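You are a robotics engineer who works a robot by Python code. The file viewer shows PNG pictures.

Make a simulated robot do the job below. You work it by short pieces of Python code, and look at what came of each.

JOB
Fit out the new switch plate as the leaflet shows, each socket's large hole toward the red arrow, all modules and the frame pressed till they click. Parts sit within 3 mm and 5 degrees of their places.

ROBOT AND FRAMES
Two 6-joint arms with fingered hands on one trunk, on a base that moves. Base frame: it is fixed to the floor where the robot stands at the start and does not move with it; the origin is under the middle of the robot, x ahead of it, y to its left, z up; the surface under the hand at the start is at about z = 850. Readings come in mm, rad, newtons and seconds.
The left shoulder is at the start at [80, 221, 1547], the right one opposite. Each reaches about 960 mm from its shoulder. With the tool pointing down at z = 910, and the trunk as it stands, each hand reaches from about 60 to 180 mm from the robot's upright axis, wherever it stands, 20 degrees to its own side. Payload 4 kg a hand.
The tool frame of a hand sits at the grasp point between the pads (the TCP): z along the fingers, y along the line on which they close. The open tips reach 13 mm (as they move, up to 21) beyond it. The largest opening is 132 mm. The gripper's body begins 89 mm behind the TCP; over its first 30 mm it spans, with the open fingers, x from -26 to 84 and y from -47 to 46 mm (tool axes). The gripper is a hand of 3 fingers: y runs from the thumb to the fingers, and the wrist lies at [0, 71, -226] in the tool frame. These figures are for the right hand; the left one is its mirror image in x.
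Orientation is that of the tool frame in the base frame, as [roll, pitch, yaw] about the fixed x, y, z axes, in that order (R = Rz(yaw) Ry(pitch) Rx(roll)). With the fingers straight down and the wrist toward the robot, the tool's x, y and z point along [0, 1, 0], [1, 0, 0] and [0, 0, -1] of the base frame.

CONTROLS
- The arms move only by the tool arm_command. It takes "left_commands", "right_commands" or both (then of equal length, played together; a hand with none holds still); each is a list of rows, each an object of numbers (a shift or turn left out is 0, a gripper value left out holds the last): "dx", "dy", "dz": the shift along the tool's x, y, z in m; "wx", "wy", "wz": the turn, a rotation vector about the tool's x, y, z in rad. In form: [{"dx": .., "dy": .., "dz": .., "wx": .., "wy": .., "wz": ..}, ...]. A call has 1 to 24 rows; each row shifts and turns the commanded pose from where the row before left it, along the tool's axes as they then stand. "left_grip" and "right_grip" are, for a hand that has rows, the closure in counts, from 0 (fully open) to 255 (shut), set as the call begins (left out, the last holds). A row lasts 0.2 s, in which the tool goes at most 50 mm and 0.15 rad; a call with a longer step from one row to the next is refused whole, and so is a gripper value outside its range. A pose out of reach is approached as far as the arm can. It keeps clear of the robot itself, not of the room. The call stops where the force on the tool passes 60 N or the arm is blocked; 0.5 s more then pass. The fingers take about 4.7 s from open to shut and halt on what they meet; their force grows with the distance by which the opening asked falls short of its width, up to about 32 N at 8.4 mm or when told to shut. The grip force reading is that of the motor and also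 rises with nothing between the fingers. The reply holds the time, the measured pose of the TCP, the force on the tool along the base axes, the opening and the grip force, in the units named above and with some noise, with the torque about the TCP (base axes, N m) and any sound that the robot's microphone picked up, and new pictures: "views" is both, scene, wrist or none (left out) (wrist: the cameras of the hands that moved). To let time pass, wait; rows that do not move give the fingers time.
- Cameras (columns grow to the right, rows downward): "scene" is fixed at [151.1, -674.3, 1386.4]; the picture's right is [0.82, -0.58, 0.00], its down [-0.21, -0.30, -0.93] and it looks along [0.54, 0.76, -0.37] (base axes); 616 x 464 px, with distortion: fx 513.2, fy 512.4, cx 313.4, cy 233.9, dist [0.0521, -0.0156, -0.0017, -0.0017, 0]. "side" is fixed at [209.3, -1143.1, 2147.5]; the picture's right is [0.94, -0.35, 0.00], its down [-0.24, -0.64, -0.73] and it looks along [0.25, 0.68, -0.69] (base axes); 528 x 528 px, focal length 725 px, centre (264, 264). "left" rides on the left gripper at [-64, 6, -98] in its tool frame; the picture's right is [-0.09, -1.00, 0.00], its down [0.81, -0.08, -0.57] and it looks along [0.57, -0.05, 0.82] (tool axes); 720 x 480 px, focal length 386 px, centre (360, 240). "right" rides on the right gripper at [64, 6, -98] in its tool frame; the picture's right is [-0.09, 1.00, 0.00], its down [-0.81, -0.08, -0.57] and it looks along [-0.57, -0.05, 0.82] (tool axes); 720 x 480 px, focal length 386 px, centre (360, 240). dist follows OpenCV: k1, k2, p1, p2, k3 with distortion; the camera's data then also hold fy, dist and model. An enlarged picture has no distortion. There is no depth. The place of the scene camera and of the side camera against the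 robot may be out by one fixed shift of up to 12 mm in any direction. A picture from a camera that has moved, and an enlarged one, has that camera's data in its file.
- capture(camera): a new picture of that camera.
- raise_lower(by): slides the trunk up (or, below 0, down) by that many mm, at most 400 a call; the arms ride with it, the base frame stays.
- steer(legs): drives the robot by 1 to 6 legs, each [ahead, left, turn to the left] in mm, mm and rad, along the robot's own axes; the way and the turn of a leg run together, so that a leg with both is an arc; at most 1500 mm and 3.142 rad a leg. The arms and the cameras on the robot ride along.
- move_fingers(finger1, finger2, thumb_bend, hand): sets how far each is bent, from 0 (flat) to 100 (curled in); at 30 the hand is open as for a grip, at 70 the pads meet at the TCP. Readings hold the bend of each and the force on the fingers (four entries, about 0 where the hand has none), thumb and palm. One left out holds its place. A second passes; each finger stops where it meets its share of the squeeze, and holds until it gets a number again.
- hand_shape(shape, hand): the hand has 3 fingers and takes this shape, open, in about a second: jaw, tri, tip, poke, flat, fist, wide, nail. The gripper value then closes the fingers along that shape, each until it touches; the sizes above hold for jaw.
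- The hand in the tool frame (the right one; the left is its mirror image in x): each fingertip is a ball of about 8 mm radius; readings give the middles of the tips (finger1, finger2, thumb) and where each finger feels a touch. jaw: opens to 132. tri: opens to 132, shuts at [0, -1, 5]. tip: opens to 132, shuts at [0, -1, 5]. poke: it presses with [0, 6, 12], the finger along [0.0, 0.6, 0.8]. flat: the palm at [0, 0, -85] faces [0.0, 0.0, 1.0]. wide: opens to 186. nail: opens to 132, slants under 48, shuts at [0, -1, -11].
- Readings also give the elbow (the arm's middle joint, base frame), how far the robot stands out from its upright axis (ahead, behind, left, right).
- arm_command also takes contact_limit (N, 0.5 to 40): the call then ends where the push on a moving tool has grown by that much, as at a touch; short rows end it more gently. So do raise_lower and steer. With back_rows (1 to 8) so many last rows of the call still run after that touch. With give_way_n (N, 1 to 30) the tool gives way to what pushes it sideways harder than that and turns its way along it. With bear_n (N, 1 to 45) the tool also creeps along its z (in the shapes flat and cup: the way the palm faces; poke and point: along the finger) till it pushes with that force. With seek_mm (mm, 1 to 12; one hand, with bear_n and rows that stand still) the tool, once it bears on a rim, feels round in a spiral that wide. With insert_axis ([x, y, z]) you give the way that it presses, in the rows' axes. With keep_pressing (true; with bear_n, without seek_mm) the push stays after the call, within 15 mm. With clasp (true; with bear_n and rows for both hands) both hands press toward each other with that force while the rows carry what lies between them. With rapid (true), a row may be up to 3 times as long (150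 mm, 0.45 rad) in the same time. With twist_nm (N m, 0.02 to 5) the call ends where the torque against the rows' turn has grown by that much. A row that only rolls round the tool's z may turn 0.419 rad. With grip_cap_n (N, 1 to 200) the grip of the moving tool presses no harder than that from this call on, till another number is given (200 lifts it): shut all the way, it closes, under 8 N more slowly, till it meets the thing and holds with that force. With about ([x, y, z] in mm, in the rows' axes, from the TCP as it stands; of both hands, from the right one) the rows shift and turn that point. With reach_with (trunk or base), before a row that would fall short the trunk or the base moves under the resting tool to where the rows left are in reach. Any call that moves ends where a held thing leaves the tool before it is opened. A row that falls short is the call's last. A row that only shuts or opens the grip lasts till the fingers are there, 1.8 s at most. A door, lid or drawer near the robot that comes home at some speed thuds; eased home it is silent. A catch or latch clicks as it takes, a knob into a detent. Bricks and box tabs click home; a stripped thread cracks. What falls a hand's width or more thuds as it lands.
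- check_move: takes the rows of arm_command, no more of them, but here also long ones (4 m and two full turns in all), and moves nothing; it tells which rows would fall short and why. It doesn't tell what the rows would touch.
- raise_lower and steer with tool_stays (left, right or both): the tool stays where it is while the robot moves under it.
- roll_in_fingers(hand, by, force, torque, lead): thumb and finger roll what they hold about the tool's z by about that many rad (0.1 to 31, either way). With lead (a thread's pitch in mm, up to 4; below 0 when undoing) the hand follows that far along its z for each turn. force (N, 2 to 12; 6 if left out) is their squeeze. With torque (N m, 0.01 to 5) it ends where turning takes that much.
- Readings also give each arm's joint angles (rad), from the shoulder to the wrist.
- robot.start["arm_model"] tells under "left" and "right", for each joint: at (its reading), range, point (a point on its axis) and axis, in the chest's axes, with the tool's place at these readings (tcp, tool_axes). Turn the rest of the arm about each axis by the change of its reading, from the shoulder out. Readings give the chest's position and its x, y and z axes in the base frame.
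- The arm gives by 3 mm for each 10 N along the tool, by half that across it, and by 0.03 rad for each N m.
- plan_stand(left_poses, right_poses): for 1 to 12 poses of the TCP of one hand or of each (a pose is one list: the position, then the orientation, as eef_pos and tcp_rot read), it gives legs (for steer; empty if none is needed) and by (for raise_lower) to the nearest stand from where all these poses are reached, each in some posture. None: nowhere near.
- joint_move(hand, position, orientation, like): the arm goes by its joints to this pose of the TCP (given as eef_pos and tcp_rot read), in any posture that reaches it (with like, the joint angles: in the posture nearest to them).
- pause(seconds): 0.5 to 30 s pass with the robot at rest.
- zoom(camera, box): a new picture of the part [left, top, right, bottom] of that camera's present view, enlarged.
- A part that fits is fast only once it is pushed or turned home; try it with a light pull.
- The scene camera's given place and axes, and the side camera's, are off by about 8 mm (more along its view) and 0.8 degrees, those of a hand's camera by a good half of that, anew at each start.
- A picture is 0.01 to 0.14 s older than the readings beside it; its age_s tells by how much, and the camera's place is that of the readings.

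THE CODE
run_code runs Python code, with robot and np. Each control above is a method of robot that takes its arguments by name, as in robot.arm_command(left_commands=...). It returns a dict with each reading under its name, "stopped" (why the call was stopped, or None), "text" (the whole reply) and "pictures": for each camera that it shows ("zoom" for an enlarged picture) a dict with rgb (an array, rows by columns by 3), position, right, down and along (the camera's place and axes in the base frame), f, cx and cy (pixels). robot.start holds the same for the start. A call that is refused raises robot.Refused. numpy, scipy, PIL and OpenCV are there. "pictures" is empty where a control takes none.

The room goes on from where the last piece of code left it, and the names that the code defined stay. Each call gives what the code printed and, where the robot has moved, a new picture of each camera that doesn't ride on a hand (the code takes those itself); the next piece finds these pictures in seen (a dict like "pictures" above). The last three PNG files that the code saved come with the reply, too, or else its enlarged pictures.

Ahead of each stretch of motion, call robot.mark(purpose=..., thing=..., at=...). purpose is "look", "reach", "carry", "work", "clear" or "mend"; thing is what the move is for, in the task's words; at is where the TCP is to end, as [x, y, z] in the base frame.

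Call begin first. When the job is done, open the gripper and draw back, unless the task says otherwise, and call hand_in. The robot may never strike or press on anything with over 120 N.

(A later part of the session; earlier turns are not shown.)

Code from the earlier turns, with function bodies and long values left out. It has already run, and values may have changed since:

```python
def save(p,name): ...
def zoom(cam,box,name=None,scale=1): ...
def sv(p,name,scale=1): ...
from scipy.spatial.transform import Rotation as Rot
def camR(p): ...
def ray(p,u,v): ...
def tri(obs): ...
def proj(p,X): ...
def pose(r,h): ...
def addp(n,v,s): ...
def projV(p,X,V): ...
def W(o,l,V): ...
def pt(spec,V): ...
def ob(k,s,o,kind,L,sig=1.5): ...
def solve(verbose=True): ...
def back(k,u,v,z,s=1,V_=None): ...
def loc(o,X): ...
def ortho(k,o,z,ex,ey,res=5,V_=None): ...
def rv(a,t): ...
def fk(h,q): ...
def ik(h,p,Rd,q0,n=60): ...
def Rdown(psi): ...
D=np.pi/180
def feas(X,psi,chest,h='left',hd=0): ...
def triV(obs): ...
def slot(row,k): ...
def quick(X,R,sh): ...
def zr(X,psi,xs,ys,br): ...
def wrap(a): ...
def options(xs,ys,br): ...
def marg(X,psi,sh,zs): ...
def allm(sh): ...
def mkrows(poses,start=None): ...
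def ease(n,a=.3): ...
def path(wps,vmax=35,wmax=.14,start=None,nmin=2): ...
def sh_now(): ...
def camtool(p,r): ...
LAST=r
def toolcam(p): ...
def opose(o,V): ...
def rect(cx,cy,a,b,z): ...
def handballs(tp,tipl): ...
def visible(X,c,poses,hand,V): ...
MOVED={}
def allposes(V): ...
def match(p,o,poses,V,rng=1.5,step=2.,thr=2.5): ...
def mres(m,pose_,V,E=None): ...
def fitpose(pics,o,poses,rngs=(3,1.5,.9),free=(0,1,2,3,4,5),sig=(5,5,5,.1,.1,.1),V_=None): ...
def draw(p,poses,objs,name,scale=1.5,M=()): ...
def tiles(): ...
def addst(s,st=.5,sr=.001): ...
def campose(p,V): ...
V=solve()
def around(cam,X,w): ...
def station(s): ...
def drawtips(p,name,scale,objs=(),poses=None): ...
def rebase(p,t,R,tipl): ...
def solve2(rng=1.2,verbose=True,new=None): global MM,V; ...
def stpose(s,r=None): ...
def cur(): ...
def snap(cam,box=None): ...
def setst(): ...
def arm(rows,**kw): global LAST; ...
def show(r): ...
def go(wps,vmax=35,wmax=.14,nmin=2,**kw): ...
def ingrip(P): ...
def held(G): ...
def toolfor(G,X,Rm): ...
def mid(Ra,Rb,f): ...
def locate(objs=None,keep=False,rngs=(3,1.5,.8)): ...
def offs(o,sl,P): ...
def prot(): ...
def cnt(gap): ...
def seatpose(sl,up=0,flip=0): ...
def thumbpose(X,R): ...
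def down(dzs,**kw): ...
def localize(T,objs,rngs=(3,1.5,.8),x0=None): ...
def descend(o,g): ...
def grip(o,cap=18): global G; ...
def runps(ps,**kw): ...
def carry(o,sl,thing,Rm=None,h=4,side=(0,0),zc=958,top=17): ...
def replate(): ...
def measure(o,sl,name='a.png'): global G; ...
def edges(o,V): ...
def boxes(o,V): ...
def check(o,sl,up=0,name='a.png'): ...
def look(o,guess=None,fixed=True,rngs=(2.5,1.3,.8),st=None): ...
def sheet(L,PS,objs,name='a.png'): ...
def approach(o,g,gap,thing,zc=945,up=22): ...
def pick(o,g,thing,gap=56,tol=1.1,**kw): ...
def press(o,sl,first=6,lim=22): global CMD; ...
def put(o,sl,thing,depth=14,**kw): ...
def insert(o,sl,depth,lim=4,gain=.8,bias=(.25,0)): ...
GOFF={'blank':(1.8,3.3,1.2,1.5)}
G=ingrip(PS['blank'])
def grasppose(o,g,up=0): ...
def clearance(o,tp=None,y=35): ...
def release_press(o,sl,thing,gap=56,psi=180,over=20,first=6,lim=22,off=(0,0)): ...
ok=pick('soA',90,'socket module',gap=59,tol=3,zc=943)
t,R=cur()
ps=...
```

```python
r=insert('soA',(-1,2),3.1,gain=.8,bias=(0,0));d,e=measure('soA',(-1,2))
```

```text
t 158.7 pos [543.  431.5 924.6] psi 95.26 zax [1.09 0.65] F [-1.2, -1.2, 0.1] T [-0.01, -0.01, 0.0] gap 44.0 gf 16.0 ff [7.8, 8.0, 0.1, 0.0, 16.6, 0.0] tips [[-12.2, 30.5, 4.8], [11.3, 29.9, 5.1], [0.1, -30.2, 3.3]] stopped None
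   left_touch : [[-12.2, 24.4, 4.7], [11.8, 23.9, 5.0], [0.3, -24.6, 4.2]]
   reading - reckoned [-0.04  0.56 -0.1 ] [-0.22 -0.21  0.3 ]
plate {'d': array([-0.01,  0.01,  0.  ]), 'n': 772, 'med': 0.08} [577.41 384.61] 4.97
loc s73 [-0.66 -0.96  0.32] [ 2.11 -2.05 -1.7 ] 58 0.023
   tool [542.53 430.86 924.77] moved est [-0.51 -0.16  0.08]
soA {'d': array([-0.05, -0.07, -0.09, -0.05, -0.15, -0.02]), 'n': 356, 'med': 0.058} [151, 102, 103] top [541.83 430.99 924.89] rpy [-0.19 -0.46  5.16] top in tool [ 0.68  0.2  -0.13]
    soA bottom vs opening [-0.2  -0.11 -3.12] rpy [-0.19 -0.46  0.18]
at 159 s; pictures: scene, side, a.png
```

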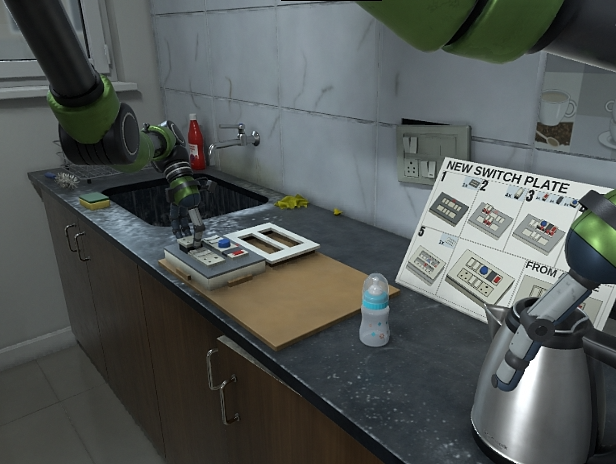

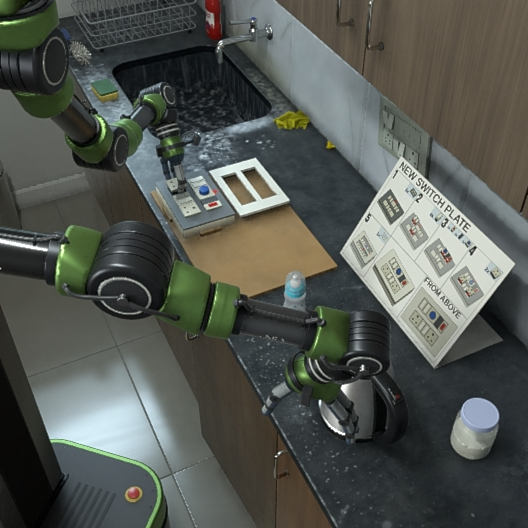

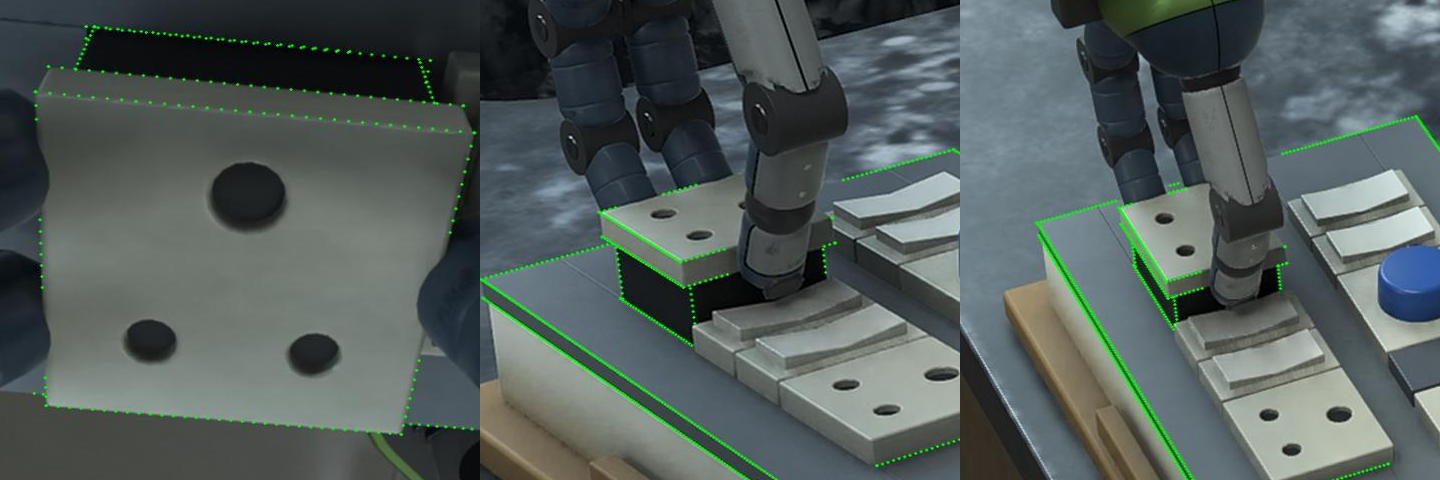

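```python
ok=release_press('soA',(-1,2),'socket module',gap=56,psi=150,over=18,first=7,lim=24);print(ok)
```

```text
t 159.8 pos [543.  431.7 924.6] psi 95.26 zax [1.09 0.71] F [0.0, -0.3, 0.5] T [0.02, 0.02, -0.01] gap 54.6 gf 0.0 ff [0.0, 0.0, 0.0, 0.0, 0.0, 0.0] tips [[-11.5, 35.3, 5.2], [12.4, 35.2, 4.8], [-0.4, -35.7, 3.7]] stopped None
   left_mean force : [0.14, -0.02, -0.24]
   reading - reckoned [ 0.47  0.84 -0.17] [-0.06  0.12  0.1 ]
soA {'d': array([ 0.28, -0.44,  0.03, -0.09, -0.38, -0.09]), 'n': 318, 'med': 0.06} [141, 89, 88] top [542.52 430.61 908.08] rpy [-0.13 -0.38  4.89] top in tool [ 0.47 -0.56 16.65]
    top vs opening [ 0.22 -0.45  9.36]
rows 10
t 162.2 pos [509.6 447.9 929.8] psi 154.66 zax [-0.39  0.06] F [-0.4, 0.4, 0.0] T [-0.02, -0.01, 0.01] gap 54.9 gf 0.1 ff [0.0, 0.1, 0.1, 0.1, 0.0, 0.1] tips [[-11.5, 35.3, 5.2], [12.4, 35.2, 4.8], [-0.2, -37.4, 4.4]] stopped None
   reading - reckoned [1.5  0.91 0.08] [ 0.06  0.39 -0.31]
loc s75 [-1.4  -1.13 -0.29] [  0.84 -12.84   0.01] 127 0.045
   tool [509.47 446.85 929.18] moved est [ 1.15 -0.27 -0.55]
thumb vs opening [ 2.81 -1.27 15.64]
t 165.6 pos [510.6 448.  919.8] psi 154.26 zax [ 1.17 -0.56] F [-2.7, -1.6, 8.5] T [-0.17, -0.28, -0.11] gap 53.9 gf 0.0 ff [0.0, 0.0, 0.0, 0.0, 8.5, 0.1] tips [[-11.5, 35.3, 5.2], [12.4, 35.2, 4.8], [0.1, -35.4, 4.5]] stopped stopped in row 15 (left hand): the force on the tool changed by as much as was asked; the commanded pose now lies on the row's line, as far along as the tool got
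   left_touch : [None, None, [-0.4, -40.5, 14.9]]
   heard : snap
   stopped in row 15 (left hand) : the force on the tool changed by as much as was asked; the commanded pose now lies on the row's line, as far along as the tool got
   reading - reckoned [ 1.13  1.15 17.12] [-0.66 -0.82 -0.4 ]
loc s76 [-0.89 -1.22 -0.27] [-0.05  0.66 -0.16] 126 0.021
   tool [509.63 446.78 919.55] moved est [-0.97 -1.22 -0.25]
soA {'d': array([ 0.38, -0.81, -0.02,  0.55,  0.18,  0.11]), 'n': 306, 'med': 0.109} [117, 96, 93] top [542.66 430.19 906.63] rpy [0.57 0.13 5.08] top in tool [  0.6  -36.66  13.73]
    top vs opening [ 0.32 -0.88  7.91]
True
at 166 s; pictures: scene, side, a.png
```

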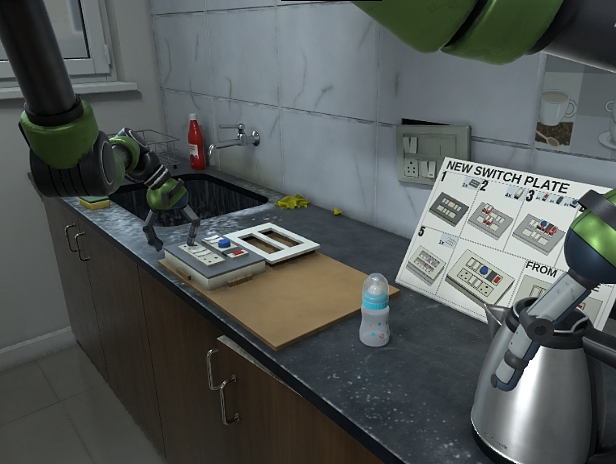

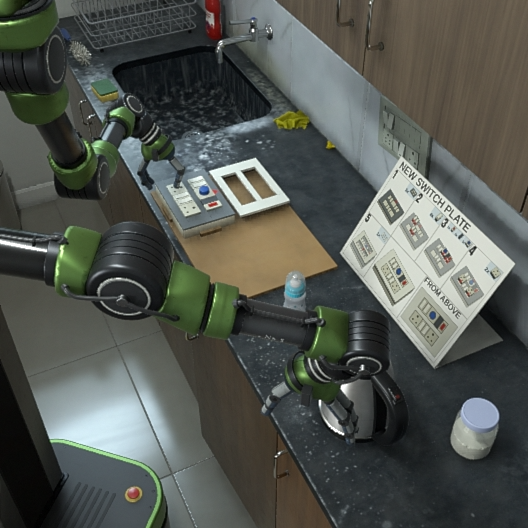

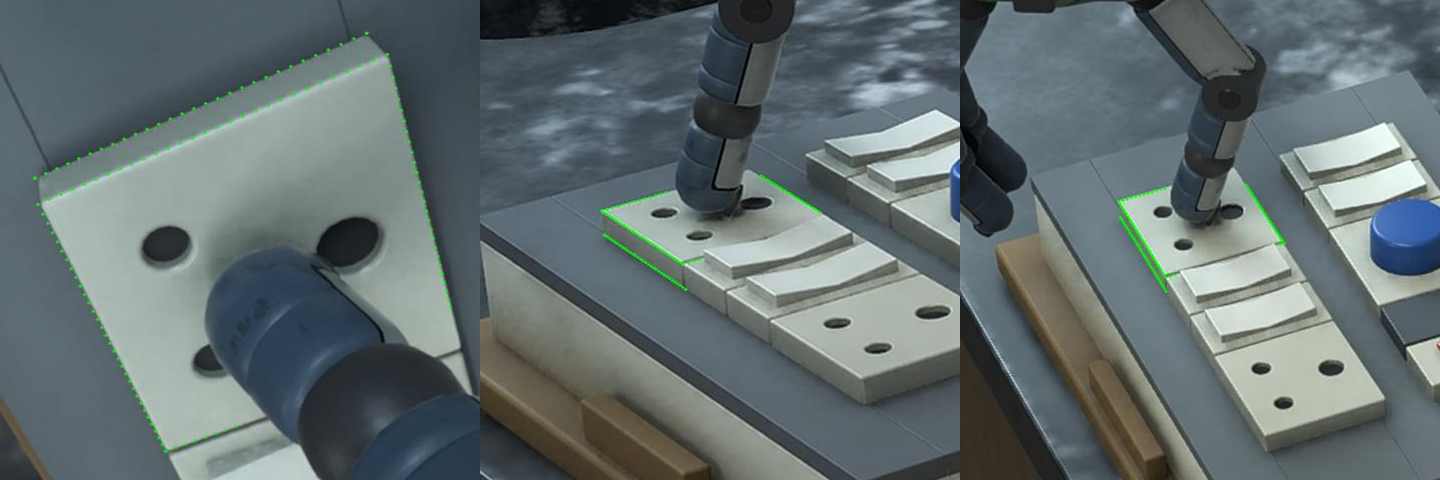

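```python
GY=-42
def framegrasp(up=0):
    R=Rdown(V['frame_a']+np.pi)@rv([1,0,0],-2*D);return W('frame',(0,GY,V['hf']+up),V)-R@[0,.5,.6],R
_gp=grasppose
def grasppose(o,g,up=0): return framegrasp(up) if o=='frame' else _gp(o,g,up)
approach('frame',180,28,'frame',zc=948,up=23)
t,R=cur();print('bar top in tool',R.T@(W('frame',(0,GY,V['hf']),V)-t))
replate()
SL={'swD':(1,1.5),'swC':(1,2.5),'swB':(-1,-.5),'swA':(-1,.5),'lamp':(1,-2.5),'blank':(1,-1.5),'dim':(1,0),'soB':(-1,-2),'soA':(-1,2)}
def survey(extra=()):
    c=W('plate',(0,0,35),V);L=[around('scene',c,103),around('side',c,88)]+list(extra)
    for o,sl in SL.items(): MOVED[o]=seatpose(sl,.7)
    for o,sl in SL.items():
        P,info,M=fitpose(L,o,allposes(V),rngs=(1.5,.8),free=(0,1,2,5));MOVED[o]=P
        print(o,prot().T@(P[0]+[0,0,V['hm']]-slot(*sl)),info and (info['d'][3],info['n'],info['med']))
    return L
L=survey();sv(L[0],'a.png',1.8);sv(L[1],'b.png',1.8);p=snap('left');drawtips(p,'c.png',1.3,['frame'])
```

```text
rows 10
t 168.3 pos [745.3 357.8 909.2] psi 185.06 zax [-2.93  0.26] F [0.8, 0.5, -0.1] T [-0.03, -0.03, 0.01] gap 28.0 gf 0.1 ff [0.0, 0.0, 0.0, 0.0, 0.0, 0.1] tips [[-12.0, 20.8, 4.7], [12.2, 21.9, 4.6], [0.5, -22.5, 3.7]] stopped None
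   reading - reckoned [ 0.37  1.18 -0.88] [0.44 0.94 0.05]
loc s77 [-0.77 -0.27 -0.51] [-2.48 -1.14  2.14] 276 0.035
   tool [744.78 357.29 908.85] moved est [-0.21  0.5  -1.1 ]
   module top in tool [-41.21  -0.52  16.79]
bar top in tool [ 0.83 -0.68 22.34]
plate {'d': array([-0.01,  0.17, -0.03]), 'n': 780, 'med': 0.075} [577.39 384.78] 4.94
swD [ 0.11 -0.81  7.74] (np.float64(-0.17), 82, 0.084)
swC [ 0.12 -0.28  7.73] (np.float64(0.49), 74, 0.111)
swB [ 0.2  -0.72  7.8 ] (np.float64(0.19), 130, 0.043)
swA [ 0.2  -0.39  7.86] (np.float64(0.32), 82, 0.153)
lamp [0.1  0.83 7.76] (np.float64(0.52), 219, 0.1)
blank [0.35 0.08 7.67] (np.float64(-0.21), 168, 0.126)
dim [0.19 0.56 7.65] (np.float64(0.01), 224, 0.069)
soB [0.25 0.69 7.81] (np.float64(0.5), 332, 0.084)
soA [ 0.21 -0.17  7.91] (np.float64(0.01), 232, 0.058)
at 168 s; pictures: scene, side, a.png, b.png, c.png
```

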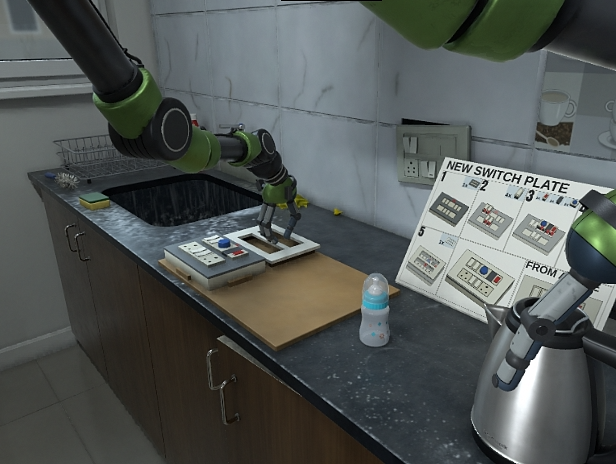

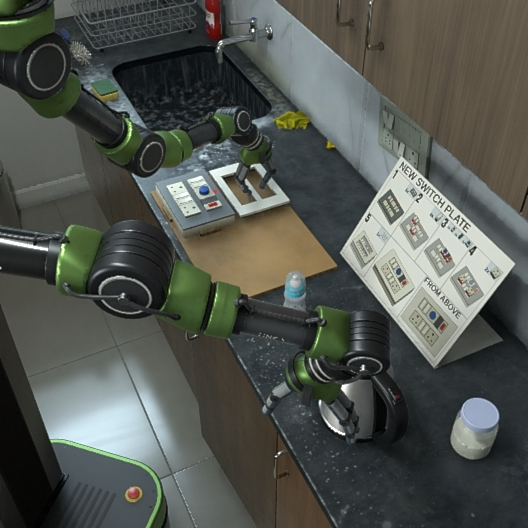

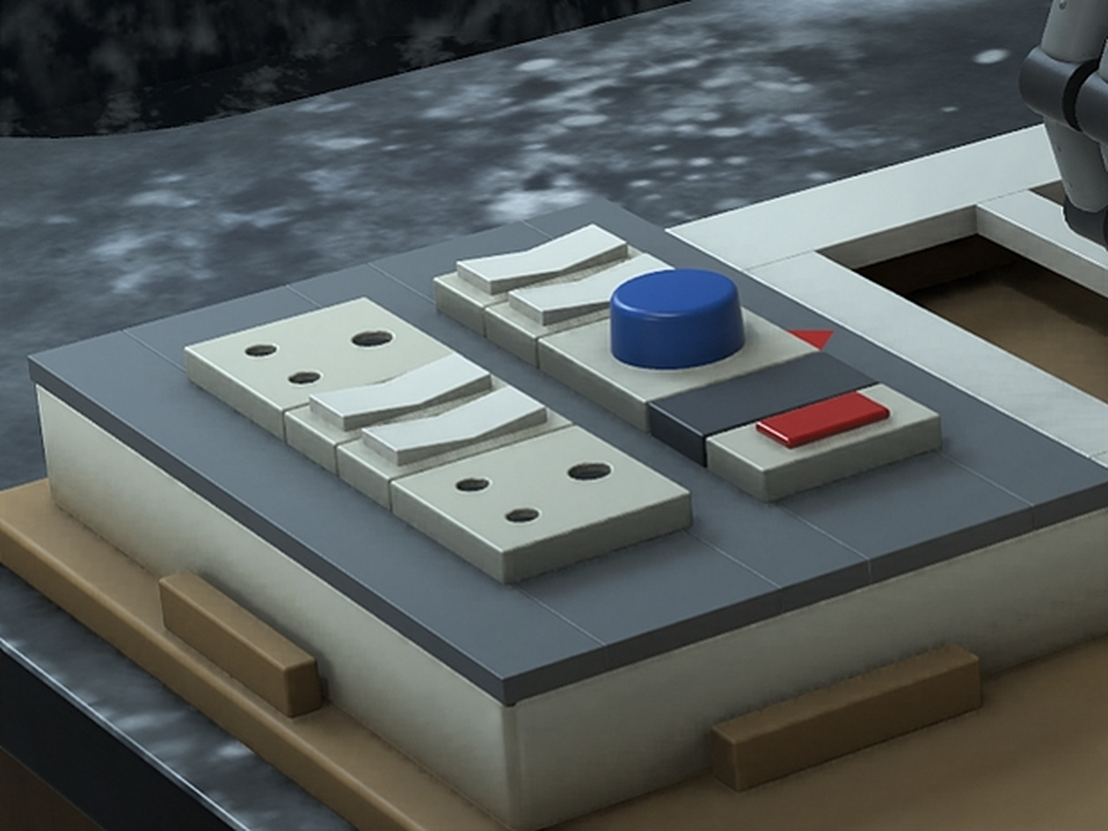

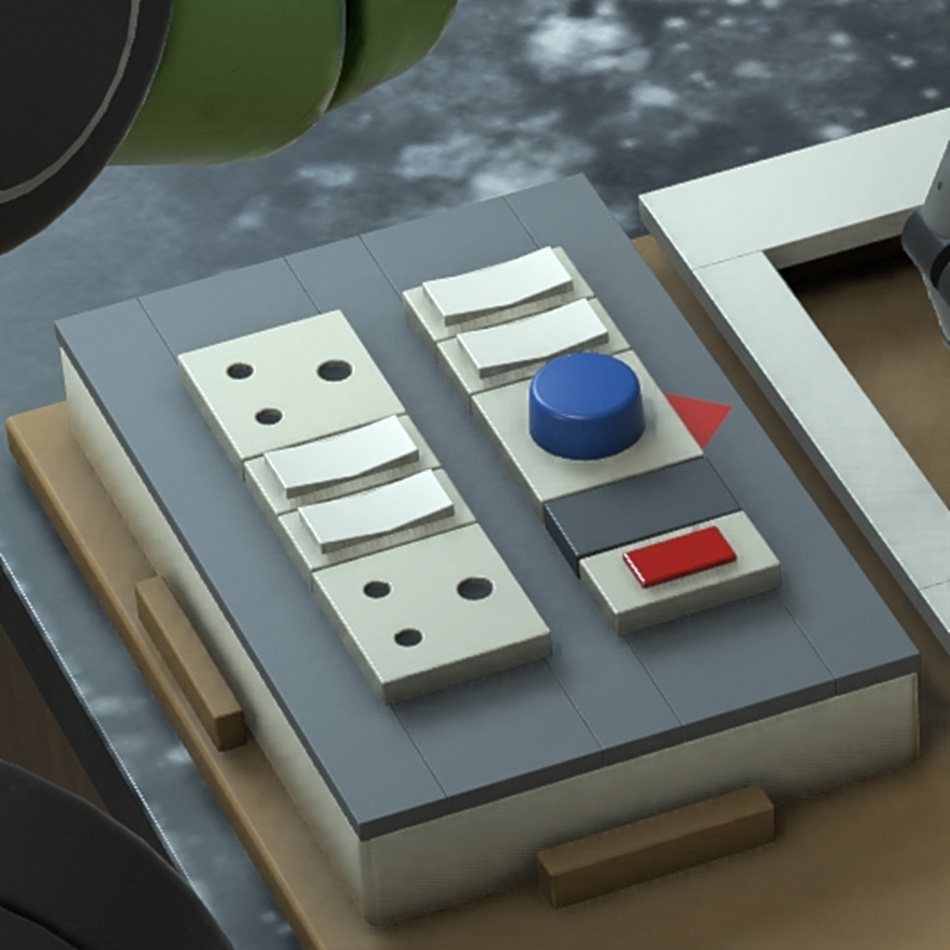

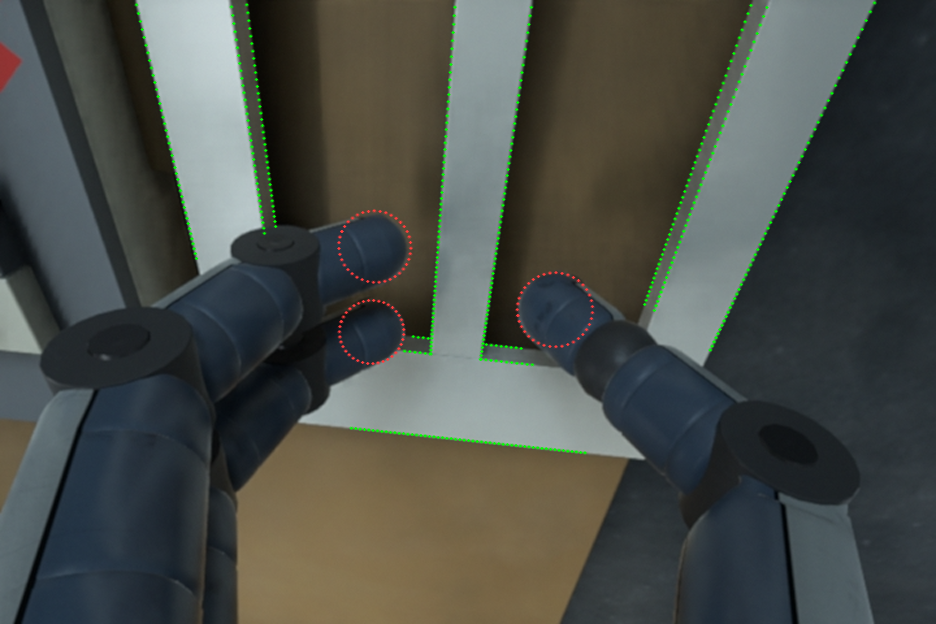

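```python
def framegrasp(up=0):
    R=Rdown(V['frame_a']+np.pi)@rv([1,0,0],-3.3*D);return W('frame',(0,GY,V['hf']+up),V)-R@[0,.3,.7],R
r=go([framegrasp()],vmax=10);locate(['frame','plate']);t,R=cur();e=R.T@(W('frame',(0,GY,V['hf']),V)-t);print('bar top in tool',e)
def lookframe(guess,rngs=(2.5,1.3,.8),hand=True):
    PS=allposes(V);PS['frame']=guess;c=guess[0]+guess[1]@[0,0,20]
    L=[around('scene',c,112),around('side',c,90)]+(tiles() if hand else [])
    P,info,M=fitpose(L,'frame',PS,rngs=rngs);PS['frame']=MOVED['frame']=P
    b=P[0]+P[1]@[0,0,V['hf']-V['tf']]
    print('frame',info,'bottom centre vs plate',prot().T@(b-slot(0,0)),'rpy',Rot.from_matrix(prot().T@P[1]).as_euler('xyz')/D,'bar top in tool',cur()[1].T@(P[0]+P[1]@[0,GY,V['hf']]-cur()[0]))
    draw(L[0],PS,['frame'],'a.png',1.8);draw(L[1],PS,['frame'],'b.png',1.5)
    return P
if abs(e[2]-.5)<1.3:
    r=arm([{}],left_grip=255,grip_cap_n=28);P=lookframe(opose('frame',V));G=ingrip(P)
```

```text
rows 4
t 169.6 pos [745.  358.4 887.3] psi 184.98 zax [-3.36 -0.12] F [-0.6, 0.2, 1.3] T [0.0, 0.02, 0.0] gap 28.0 gf 0.2 ff [0.0, 0.1, 0.0, 0.0, 0.0, 0.1] tips [[-12.0, 20.8, 4.7], [12.2, 21.9, 4.6], [0.5, -22.5, 3.7]] stopped None
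   reading - reckoned [0.25 1.79 0.12] [ 0.17  0.07 -0.02]
loc s78 [-1.02 -0.15 -0.96] [-2.55 -0.54  1.94] 297 0.04
   tool [744.16 358.01 886.51] moved est [-0.63  1.13 -0.69]
bar top in tool [ 1.45 -0.13  0.  ]
t 171.1 pos [745.4 358.5 887.2] psi 184.98 zax [-3.36 -0.12] F [-0.8, 0.0, -0.1] T [-0.01, 0.03, -0.01] gap 13.8 gf 28.6 ff [13.5, 12.6, 0.0, 0.0, 26.0, 0.0] tips [[-11.9, 12.4, 4.9], [12.5, 12.1, 4.7], [-0.1, -14.2, 3.0]] stopped None
   left_mean force : [-0.25, -0.04, 0.15]
   left_touch : [[-11.5, 6.7, 4.0], [12.0, 6.6, 3.5], [0.4, -8.8, 3.0]]
   reading - reckoned [1.24 0.49 0.69] [ 0.15  0.03 -0.11]
frame {'d': array([ 0.5 , -0.09,  1.29,  0.08, -0.96, -0.04]), 'n': 1349, 'med': 0.076} bottom centre vs plate [164.58  -0.61 -18.54] rpy [-0.01 -0.96  0.01] bar top in tool [ 1.64 -0.35 -1.21]
at 171 s; pictures: scene, side, a.png, b.png
```

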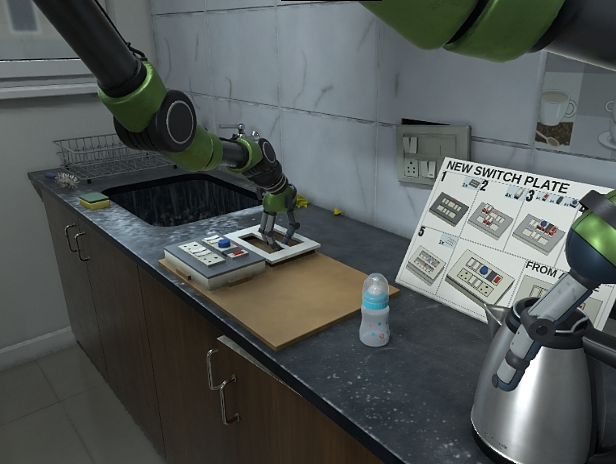

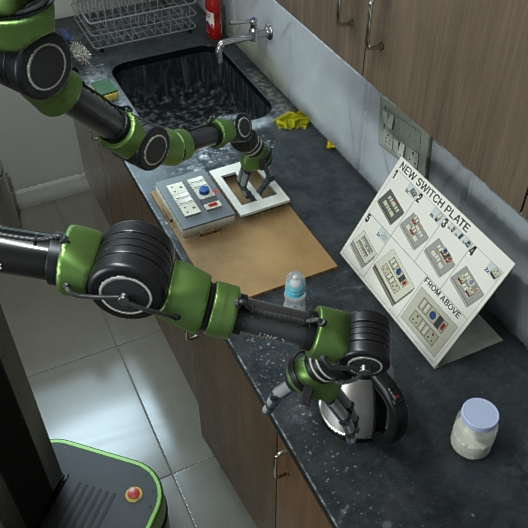

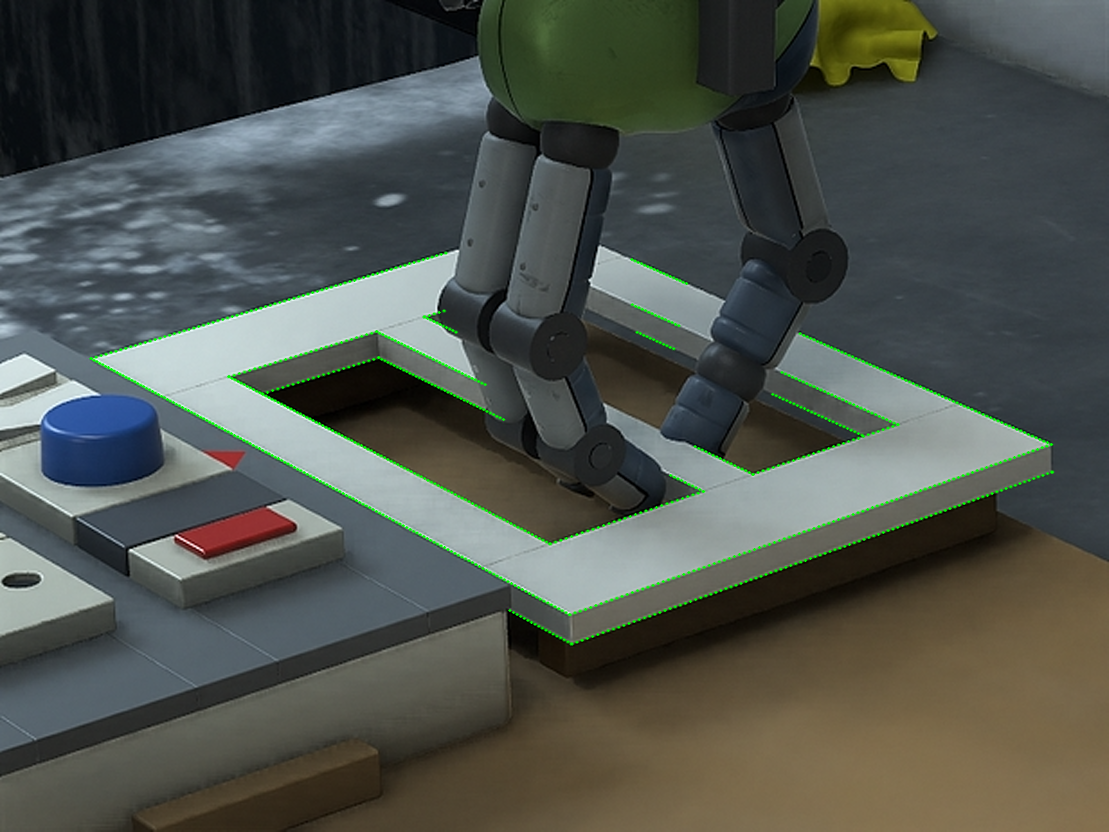

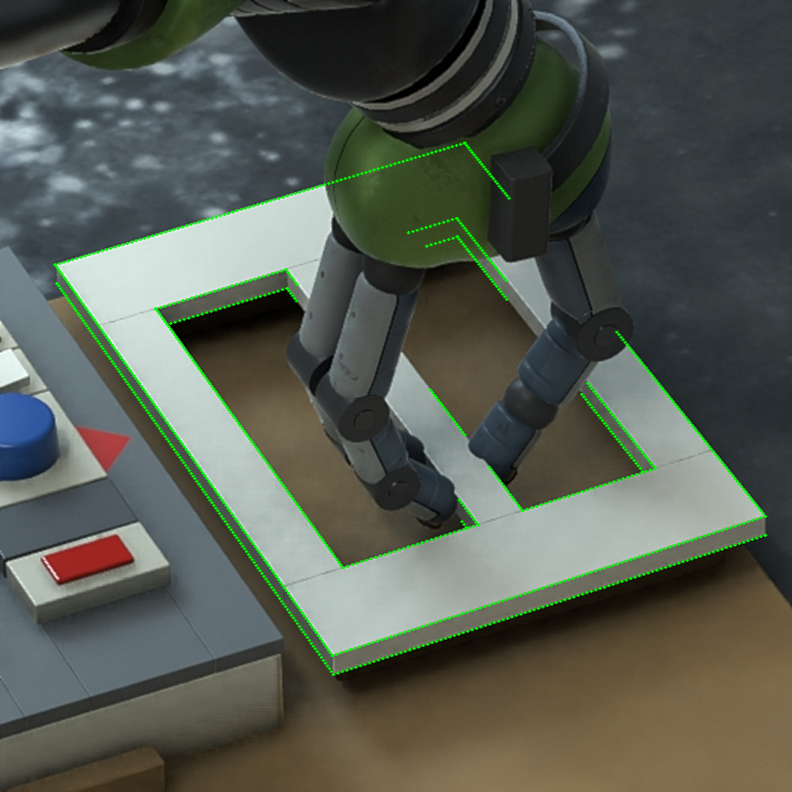

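```python
robot.mark(purpose='carry',thing='frame',at=list(map(float,W('plate',(0,GY,V['hp']+22),V))))
t,R=cur();r=go([(t+[0,0,58],R)],vmax=14)
MOVED['frame']=held(G);P=lookframe(held(G),rngs=(5,3,1.5,.8),hand=False);print(r['left_ft_force'],r['left_torque'])
```

```text
rows 6
t 172.7 pos [744.6 357.7 944.6] psi 184.98 zax [-3.35 -0.23] F [0.0, -0.2, -0.4] T [-0.02, 0.02, 0.01] gap 13.9 gf 27.7 ff [13.3, 12.6, 0.0, 0.0, 25.9, 0.0] tips [[-11.9, 12.4, 4.9], [12.5, 12.1, 4.7], [0.4, -13.6, 2.1]] stopped None
   left_touch : [[-10.6, 6.9, 4.5], [12.7, 7.7, 4.1], [-0.8, -8.3, 3.2]]
   reading - reckoned [ 0.25 -0.38 -0.01] [-0.01  0.01 -0.08]
frame {'d': array([ 0.5 ,  0.21, -1.63, -0.87, -1.13, -0.08]), 'n': 1187, 'med': 0.053} bottom centre vs plate [165.31  -0.66  37.83] rpy [-0.97 -2.01 -0.08] bar top in tool [ 1.49 -0.88 -0.31]
[0.0, -0.2, -0.4] [-0.02, 0.02, 0.01]
at 173 s; pictures: scene, side, a.png, b.png
```

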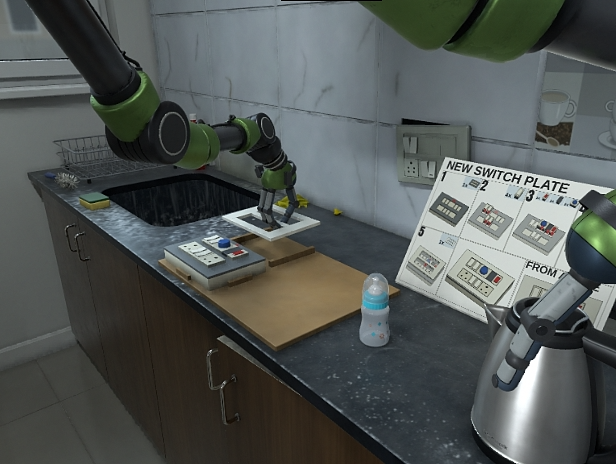

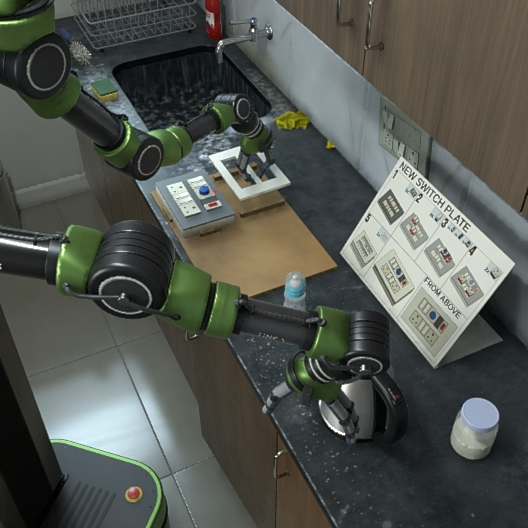

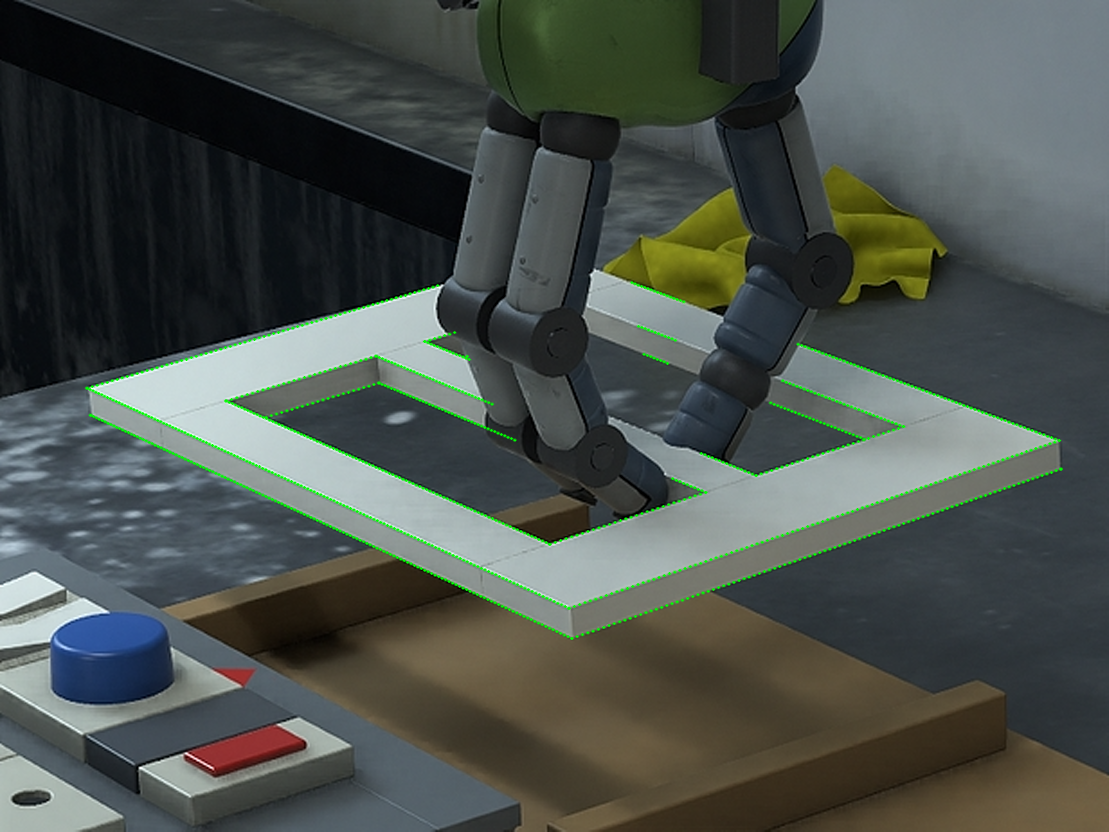

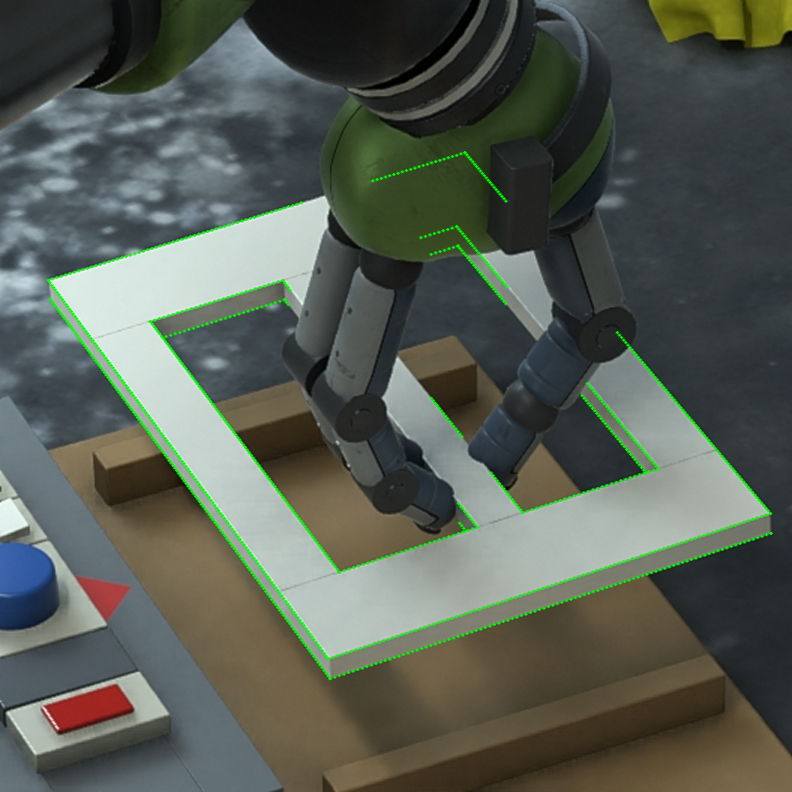

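```python
G=ingrip(P);TILT=-5.2*D
def framepose(h,tilt=TILT,xy=(.2,.6)):
    Rm=prot()@rv([1,0,0],tilt);return slot(0,0)+prot()@[xy[0],xy[1],h]-Rm@[0,0,V['hf']-V['tf']],Rm
_,ps=path([toolfor(G,*framepose(38))],vmax=26)
ps+=[toolfor(G,*framepose(h)) for h in(34,28,22,18.5)]
r=runps(ps)
MOVED['frame']=held(G);P=lookframe(held(G),rngs=(4,2,1.2,.8),hand=False);G=ingrip(P)
p=snap('left');sv(p,'c.png',1.4)
```

```text
rows 12
t 175.6 pos [581.7 345.4 926.6] psi 184.71 zax [-4.86 -4.55] F [0.7, 0.1, -1.1] T [-0.03, -0.05, -0.02] gap 13.9 gf 27.8 ff [13.3, 12.7, 0.0, 0.0, 26.0, 0.0] tips [[-11.9, 12.4, 4.9], [12.5, 12.1, 4.7], [0.4, -13.6, 2.1]] stopped None
   left_touch : [[-10.9, 7.2, 4.5], [12.2, 6.5, 3.9], [0.0, -7.8, 2.7]]
   reading - reckoned [ 1.65 -0.39 -1.67] [ 0.04 -0.12 -0.  ]
frame {'d': array([-0.03, -0.15, -0.17, -0.08,  0.05, -0.03]), 'n': 1188, 'med': 0.046} bottom centre vs plate [ 0.39  0.36 18.08] rpy [-5.27  0.02 -0.04] bar top in tool [ 1.63 -0.82 -0.18]
at 176 s; pictures: scene, side, a.png, b.png, c.png
```

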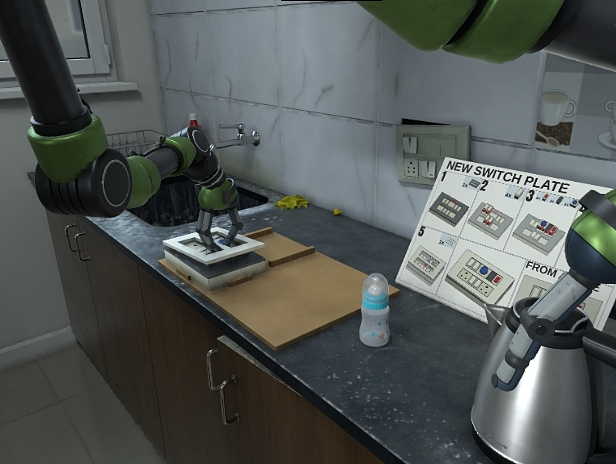

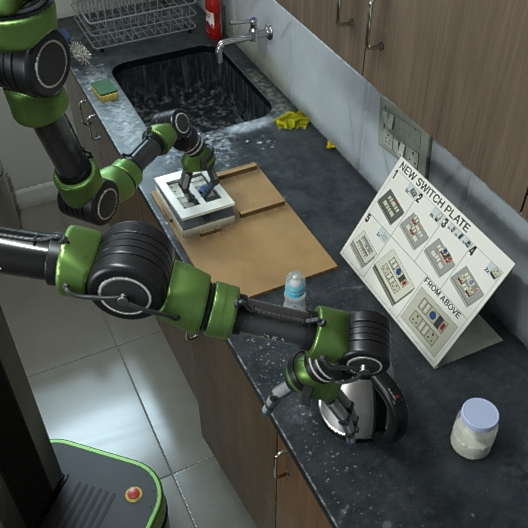

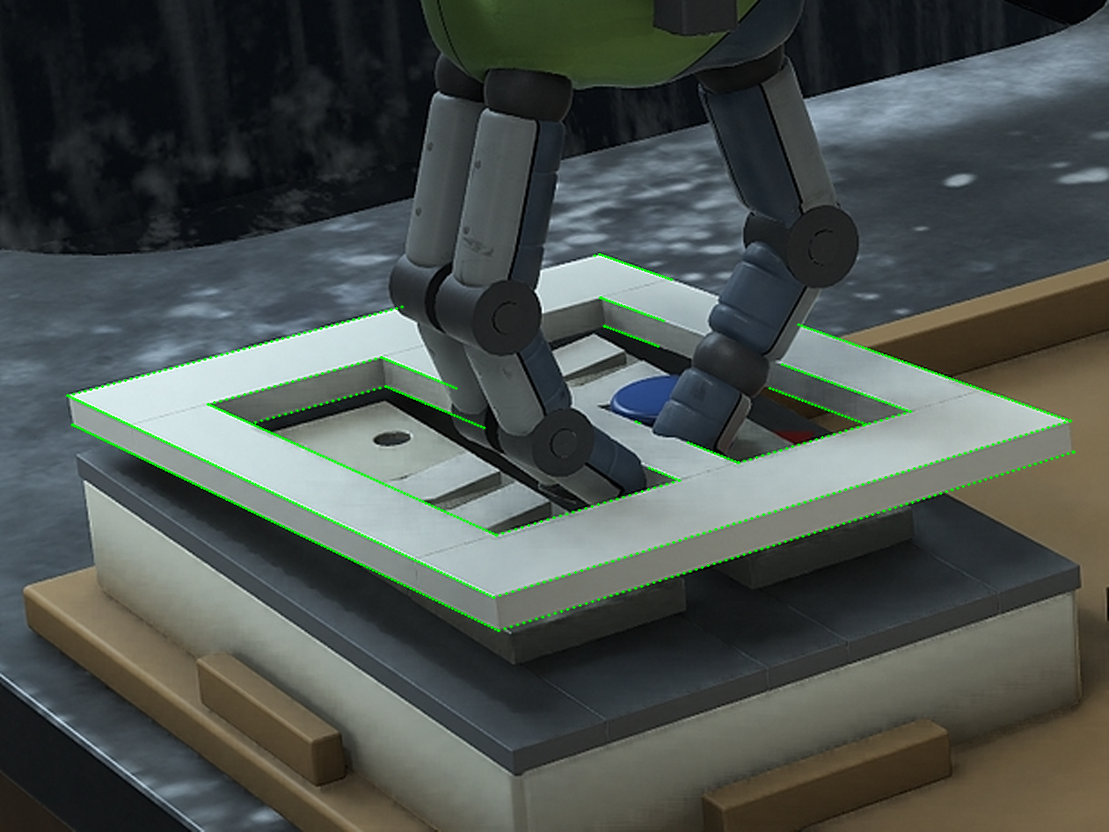

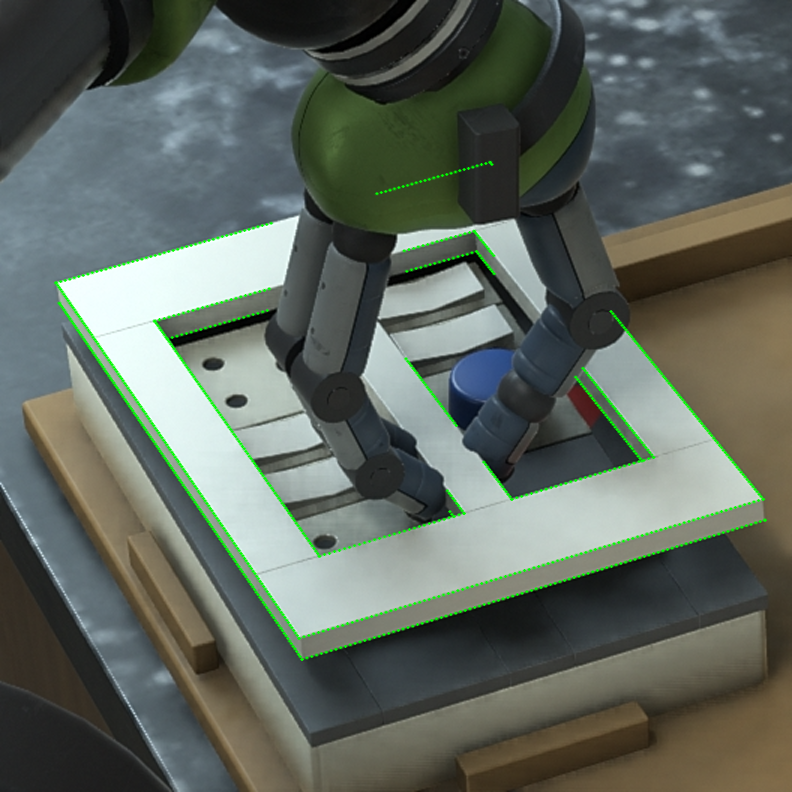

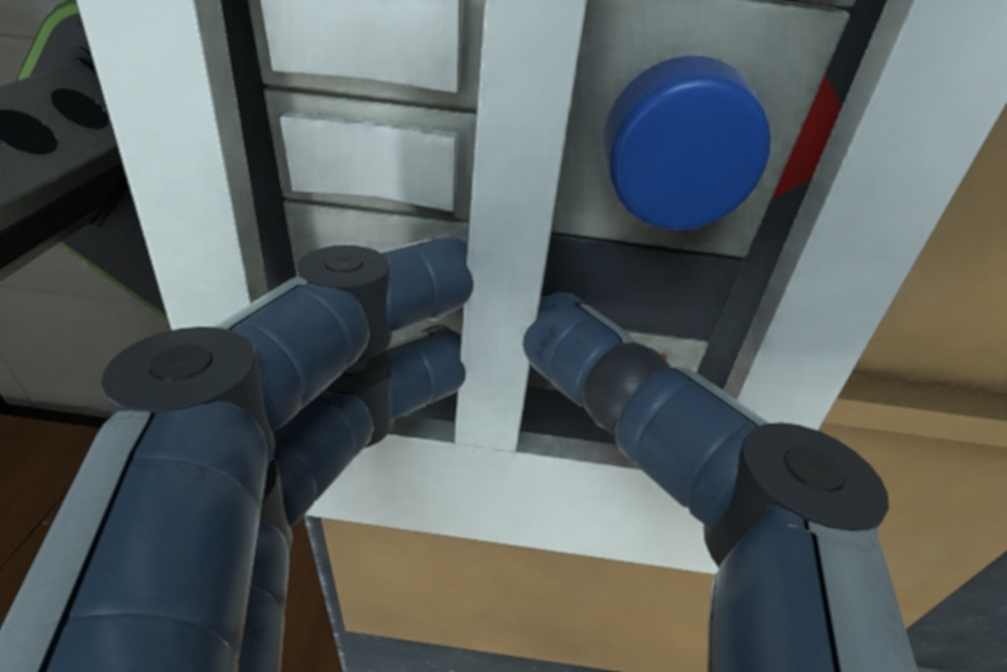

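```python
r=runps([toolfor(G,*framepose(h,xy=(.3,.6))) for h in(16.5,15,13.7,12.5,11.5)],contact_limit=3)
MOVED['frame']=held(G);P=lookframe(held(G),rngs=(3,2,1.2,.8),hand=False);G=ingrip(P)
```

```text
rows 5
t 177.0 pos [581.3 346.  921.4] psi 184.71 zax [-4.86 -4.55] F [1.1, 0.0, -0.6] T [0.0, -0.07, -0.04] gap 13.8 gf 28.2 ff [13.2, 13.1, 0.1, 0.1, 26.5, 0.0] tips [[-11.9, 12.4, 4.9], [12.5, 12.1, 4.7], [-0.2, -15.0, 3.1]] stopped None
   left_touch : [[-10.8, 7.2, 4.3], [12.4, 7.2, 4.3], [-0.3, -7.9, 3.5]]
   reading - reckoned [1.09 0.05 0.01] [-0.04 -0.07 -0.04]
frame {'d': array([-1.11, -0.31,  0.77, -0.12,  0.25, -0.06]), 'n': 1126, 'med': 0.042} bottom centre vs plate [-0.7   0.36 12.26] rpy [-5.31  0.24 -0.07] bar top in tool [ 1.89  0.42 -0.89]
at 177 s; pictures: scene, side, a.png, b.png
```

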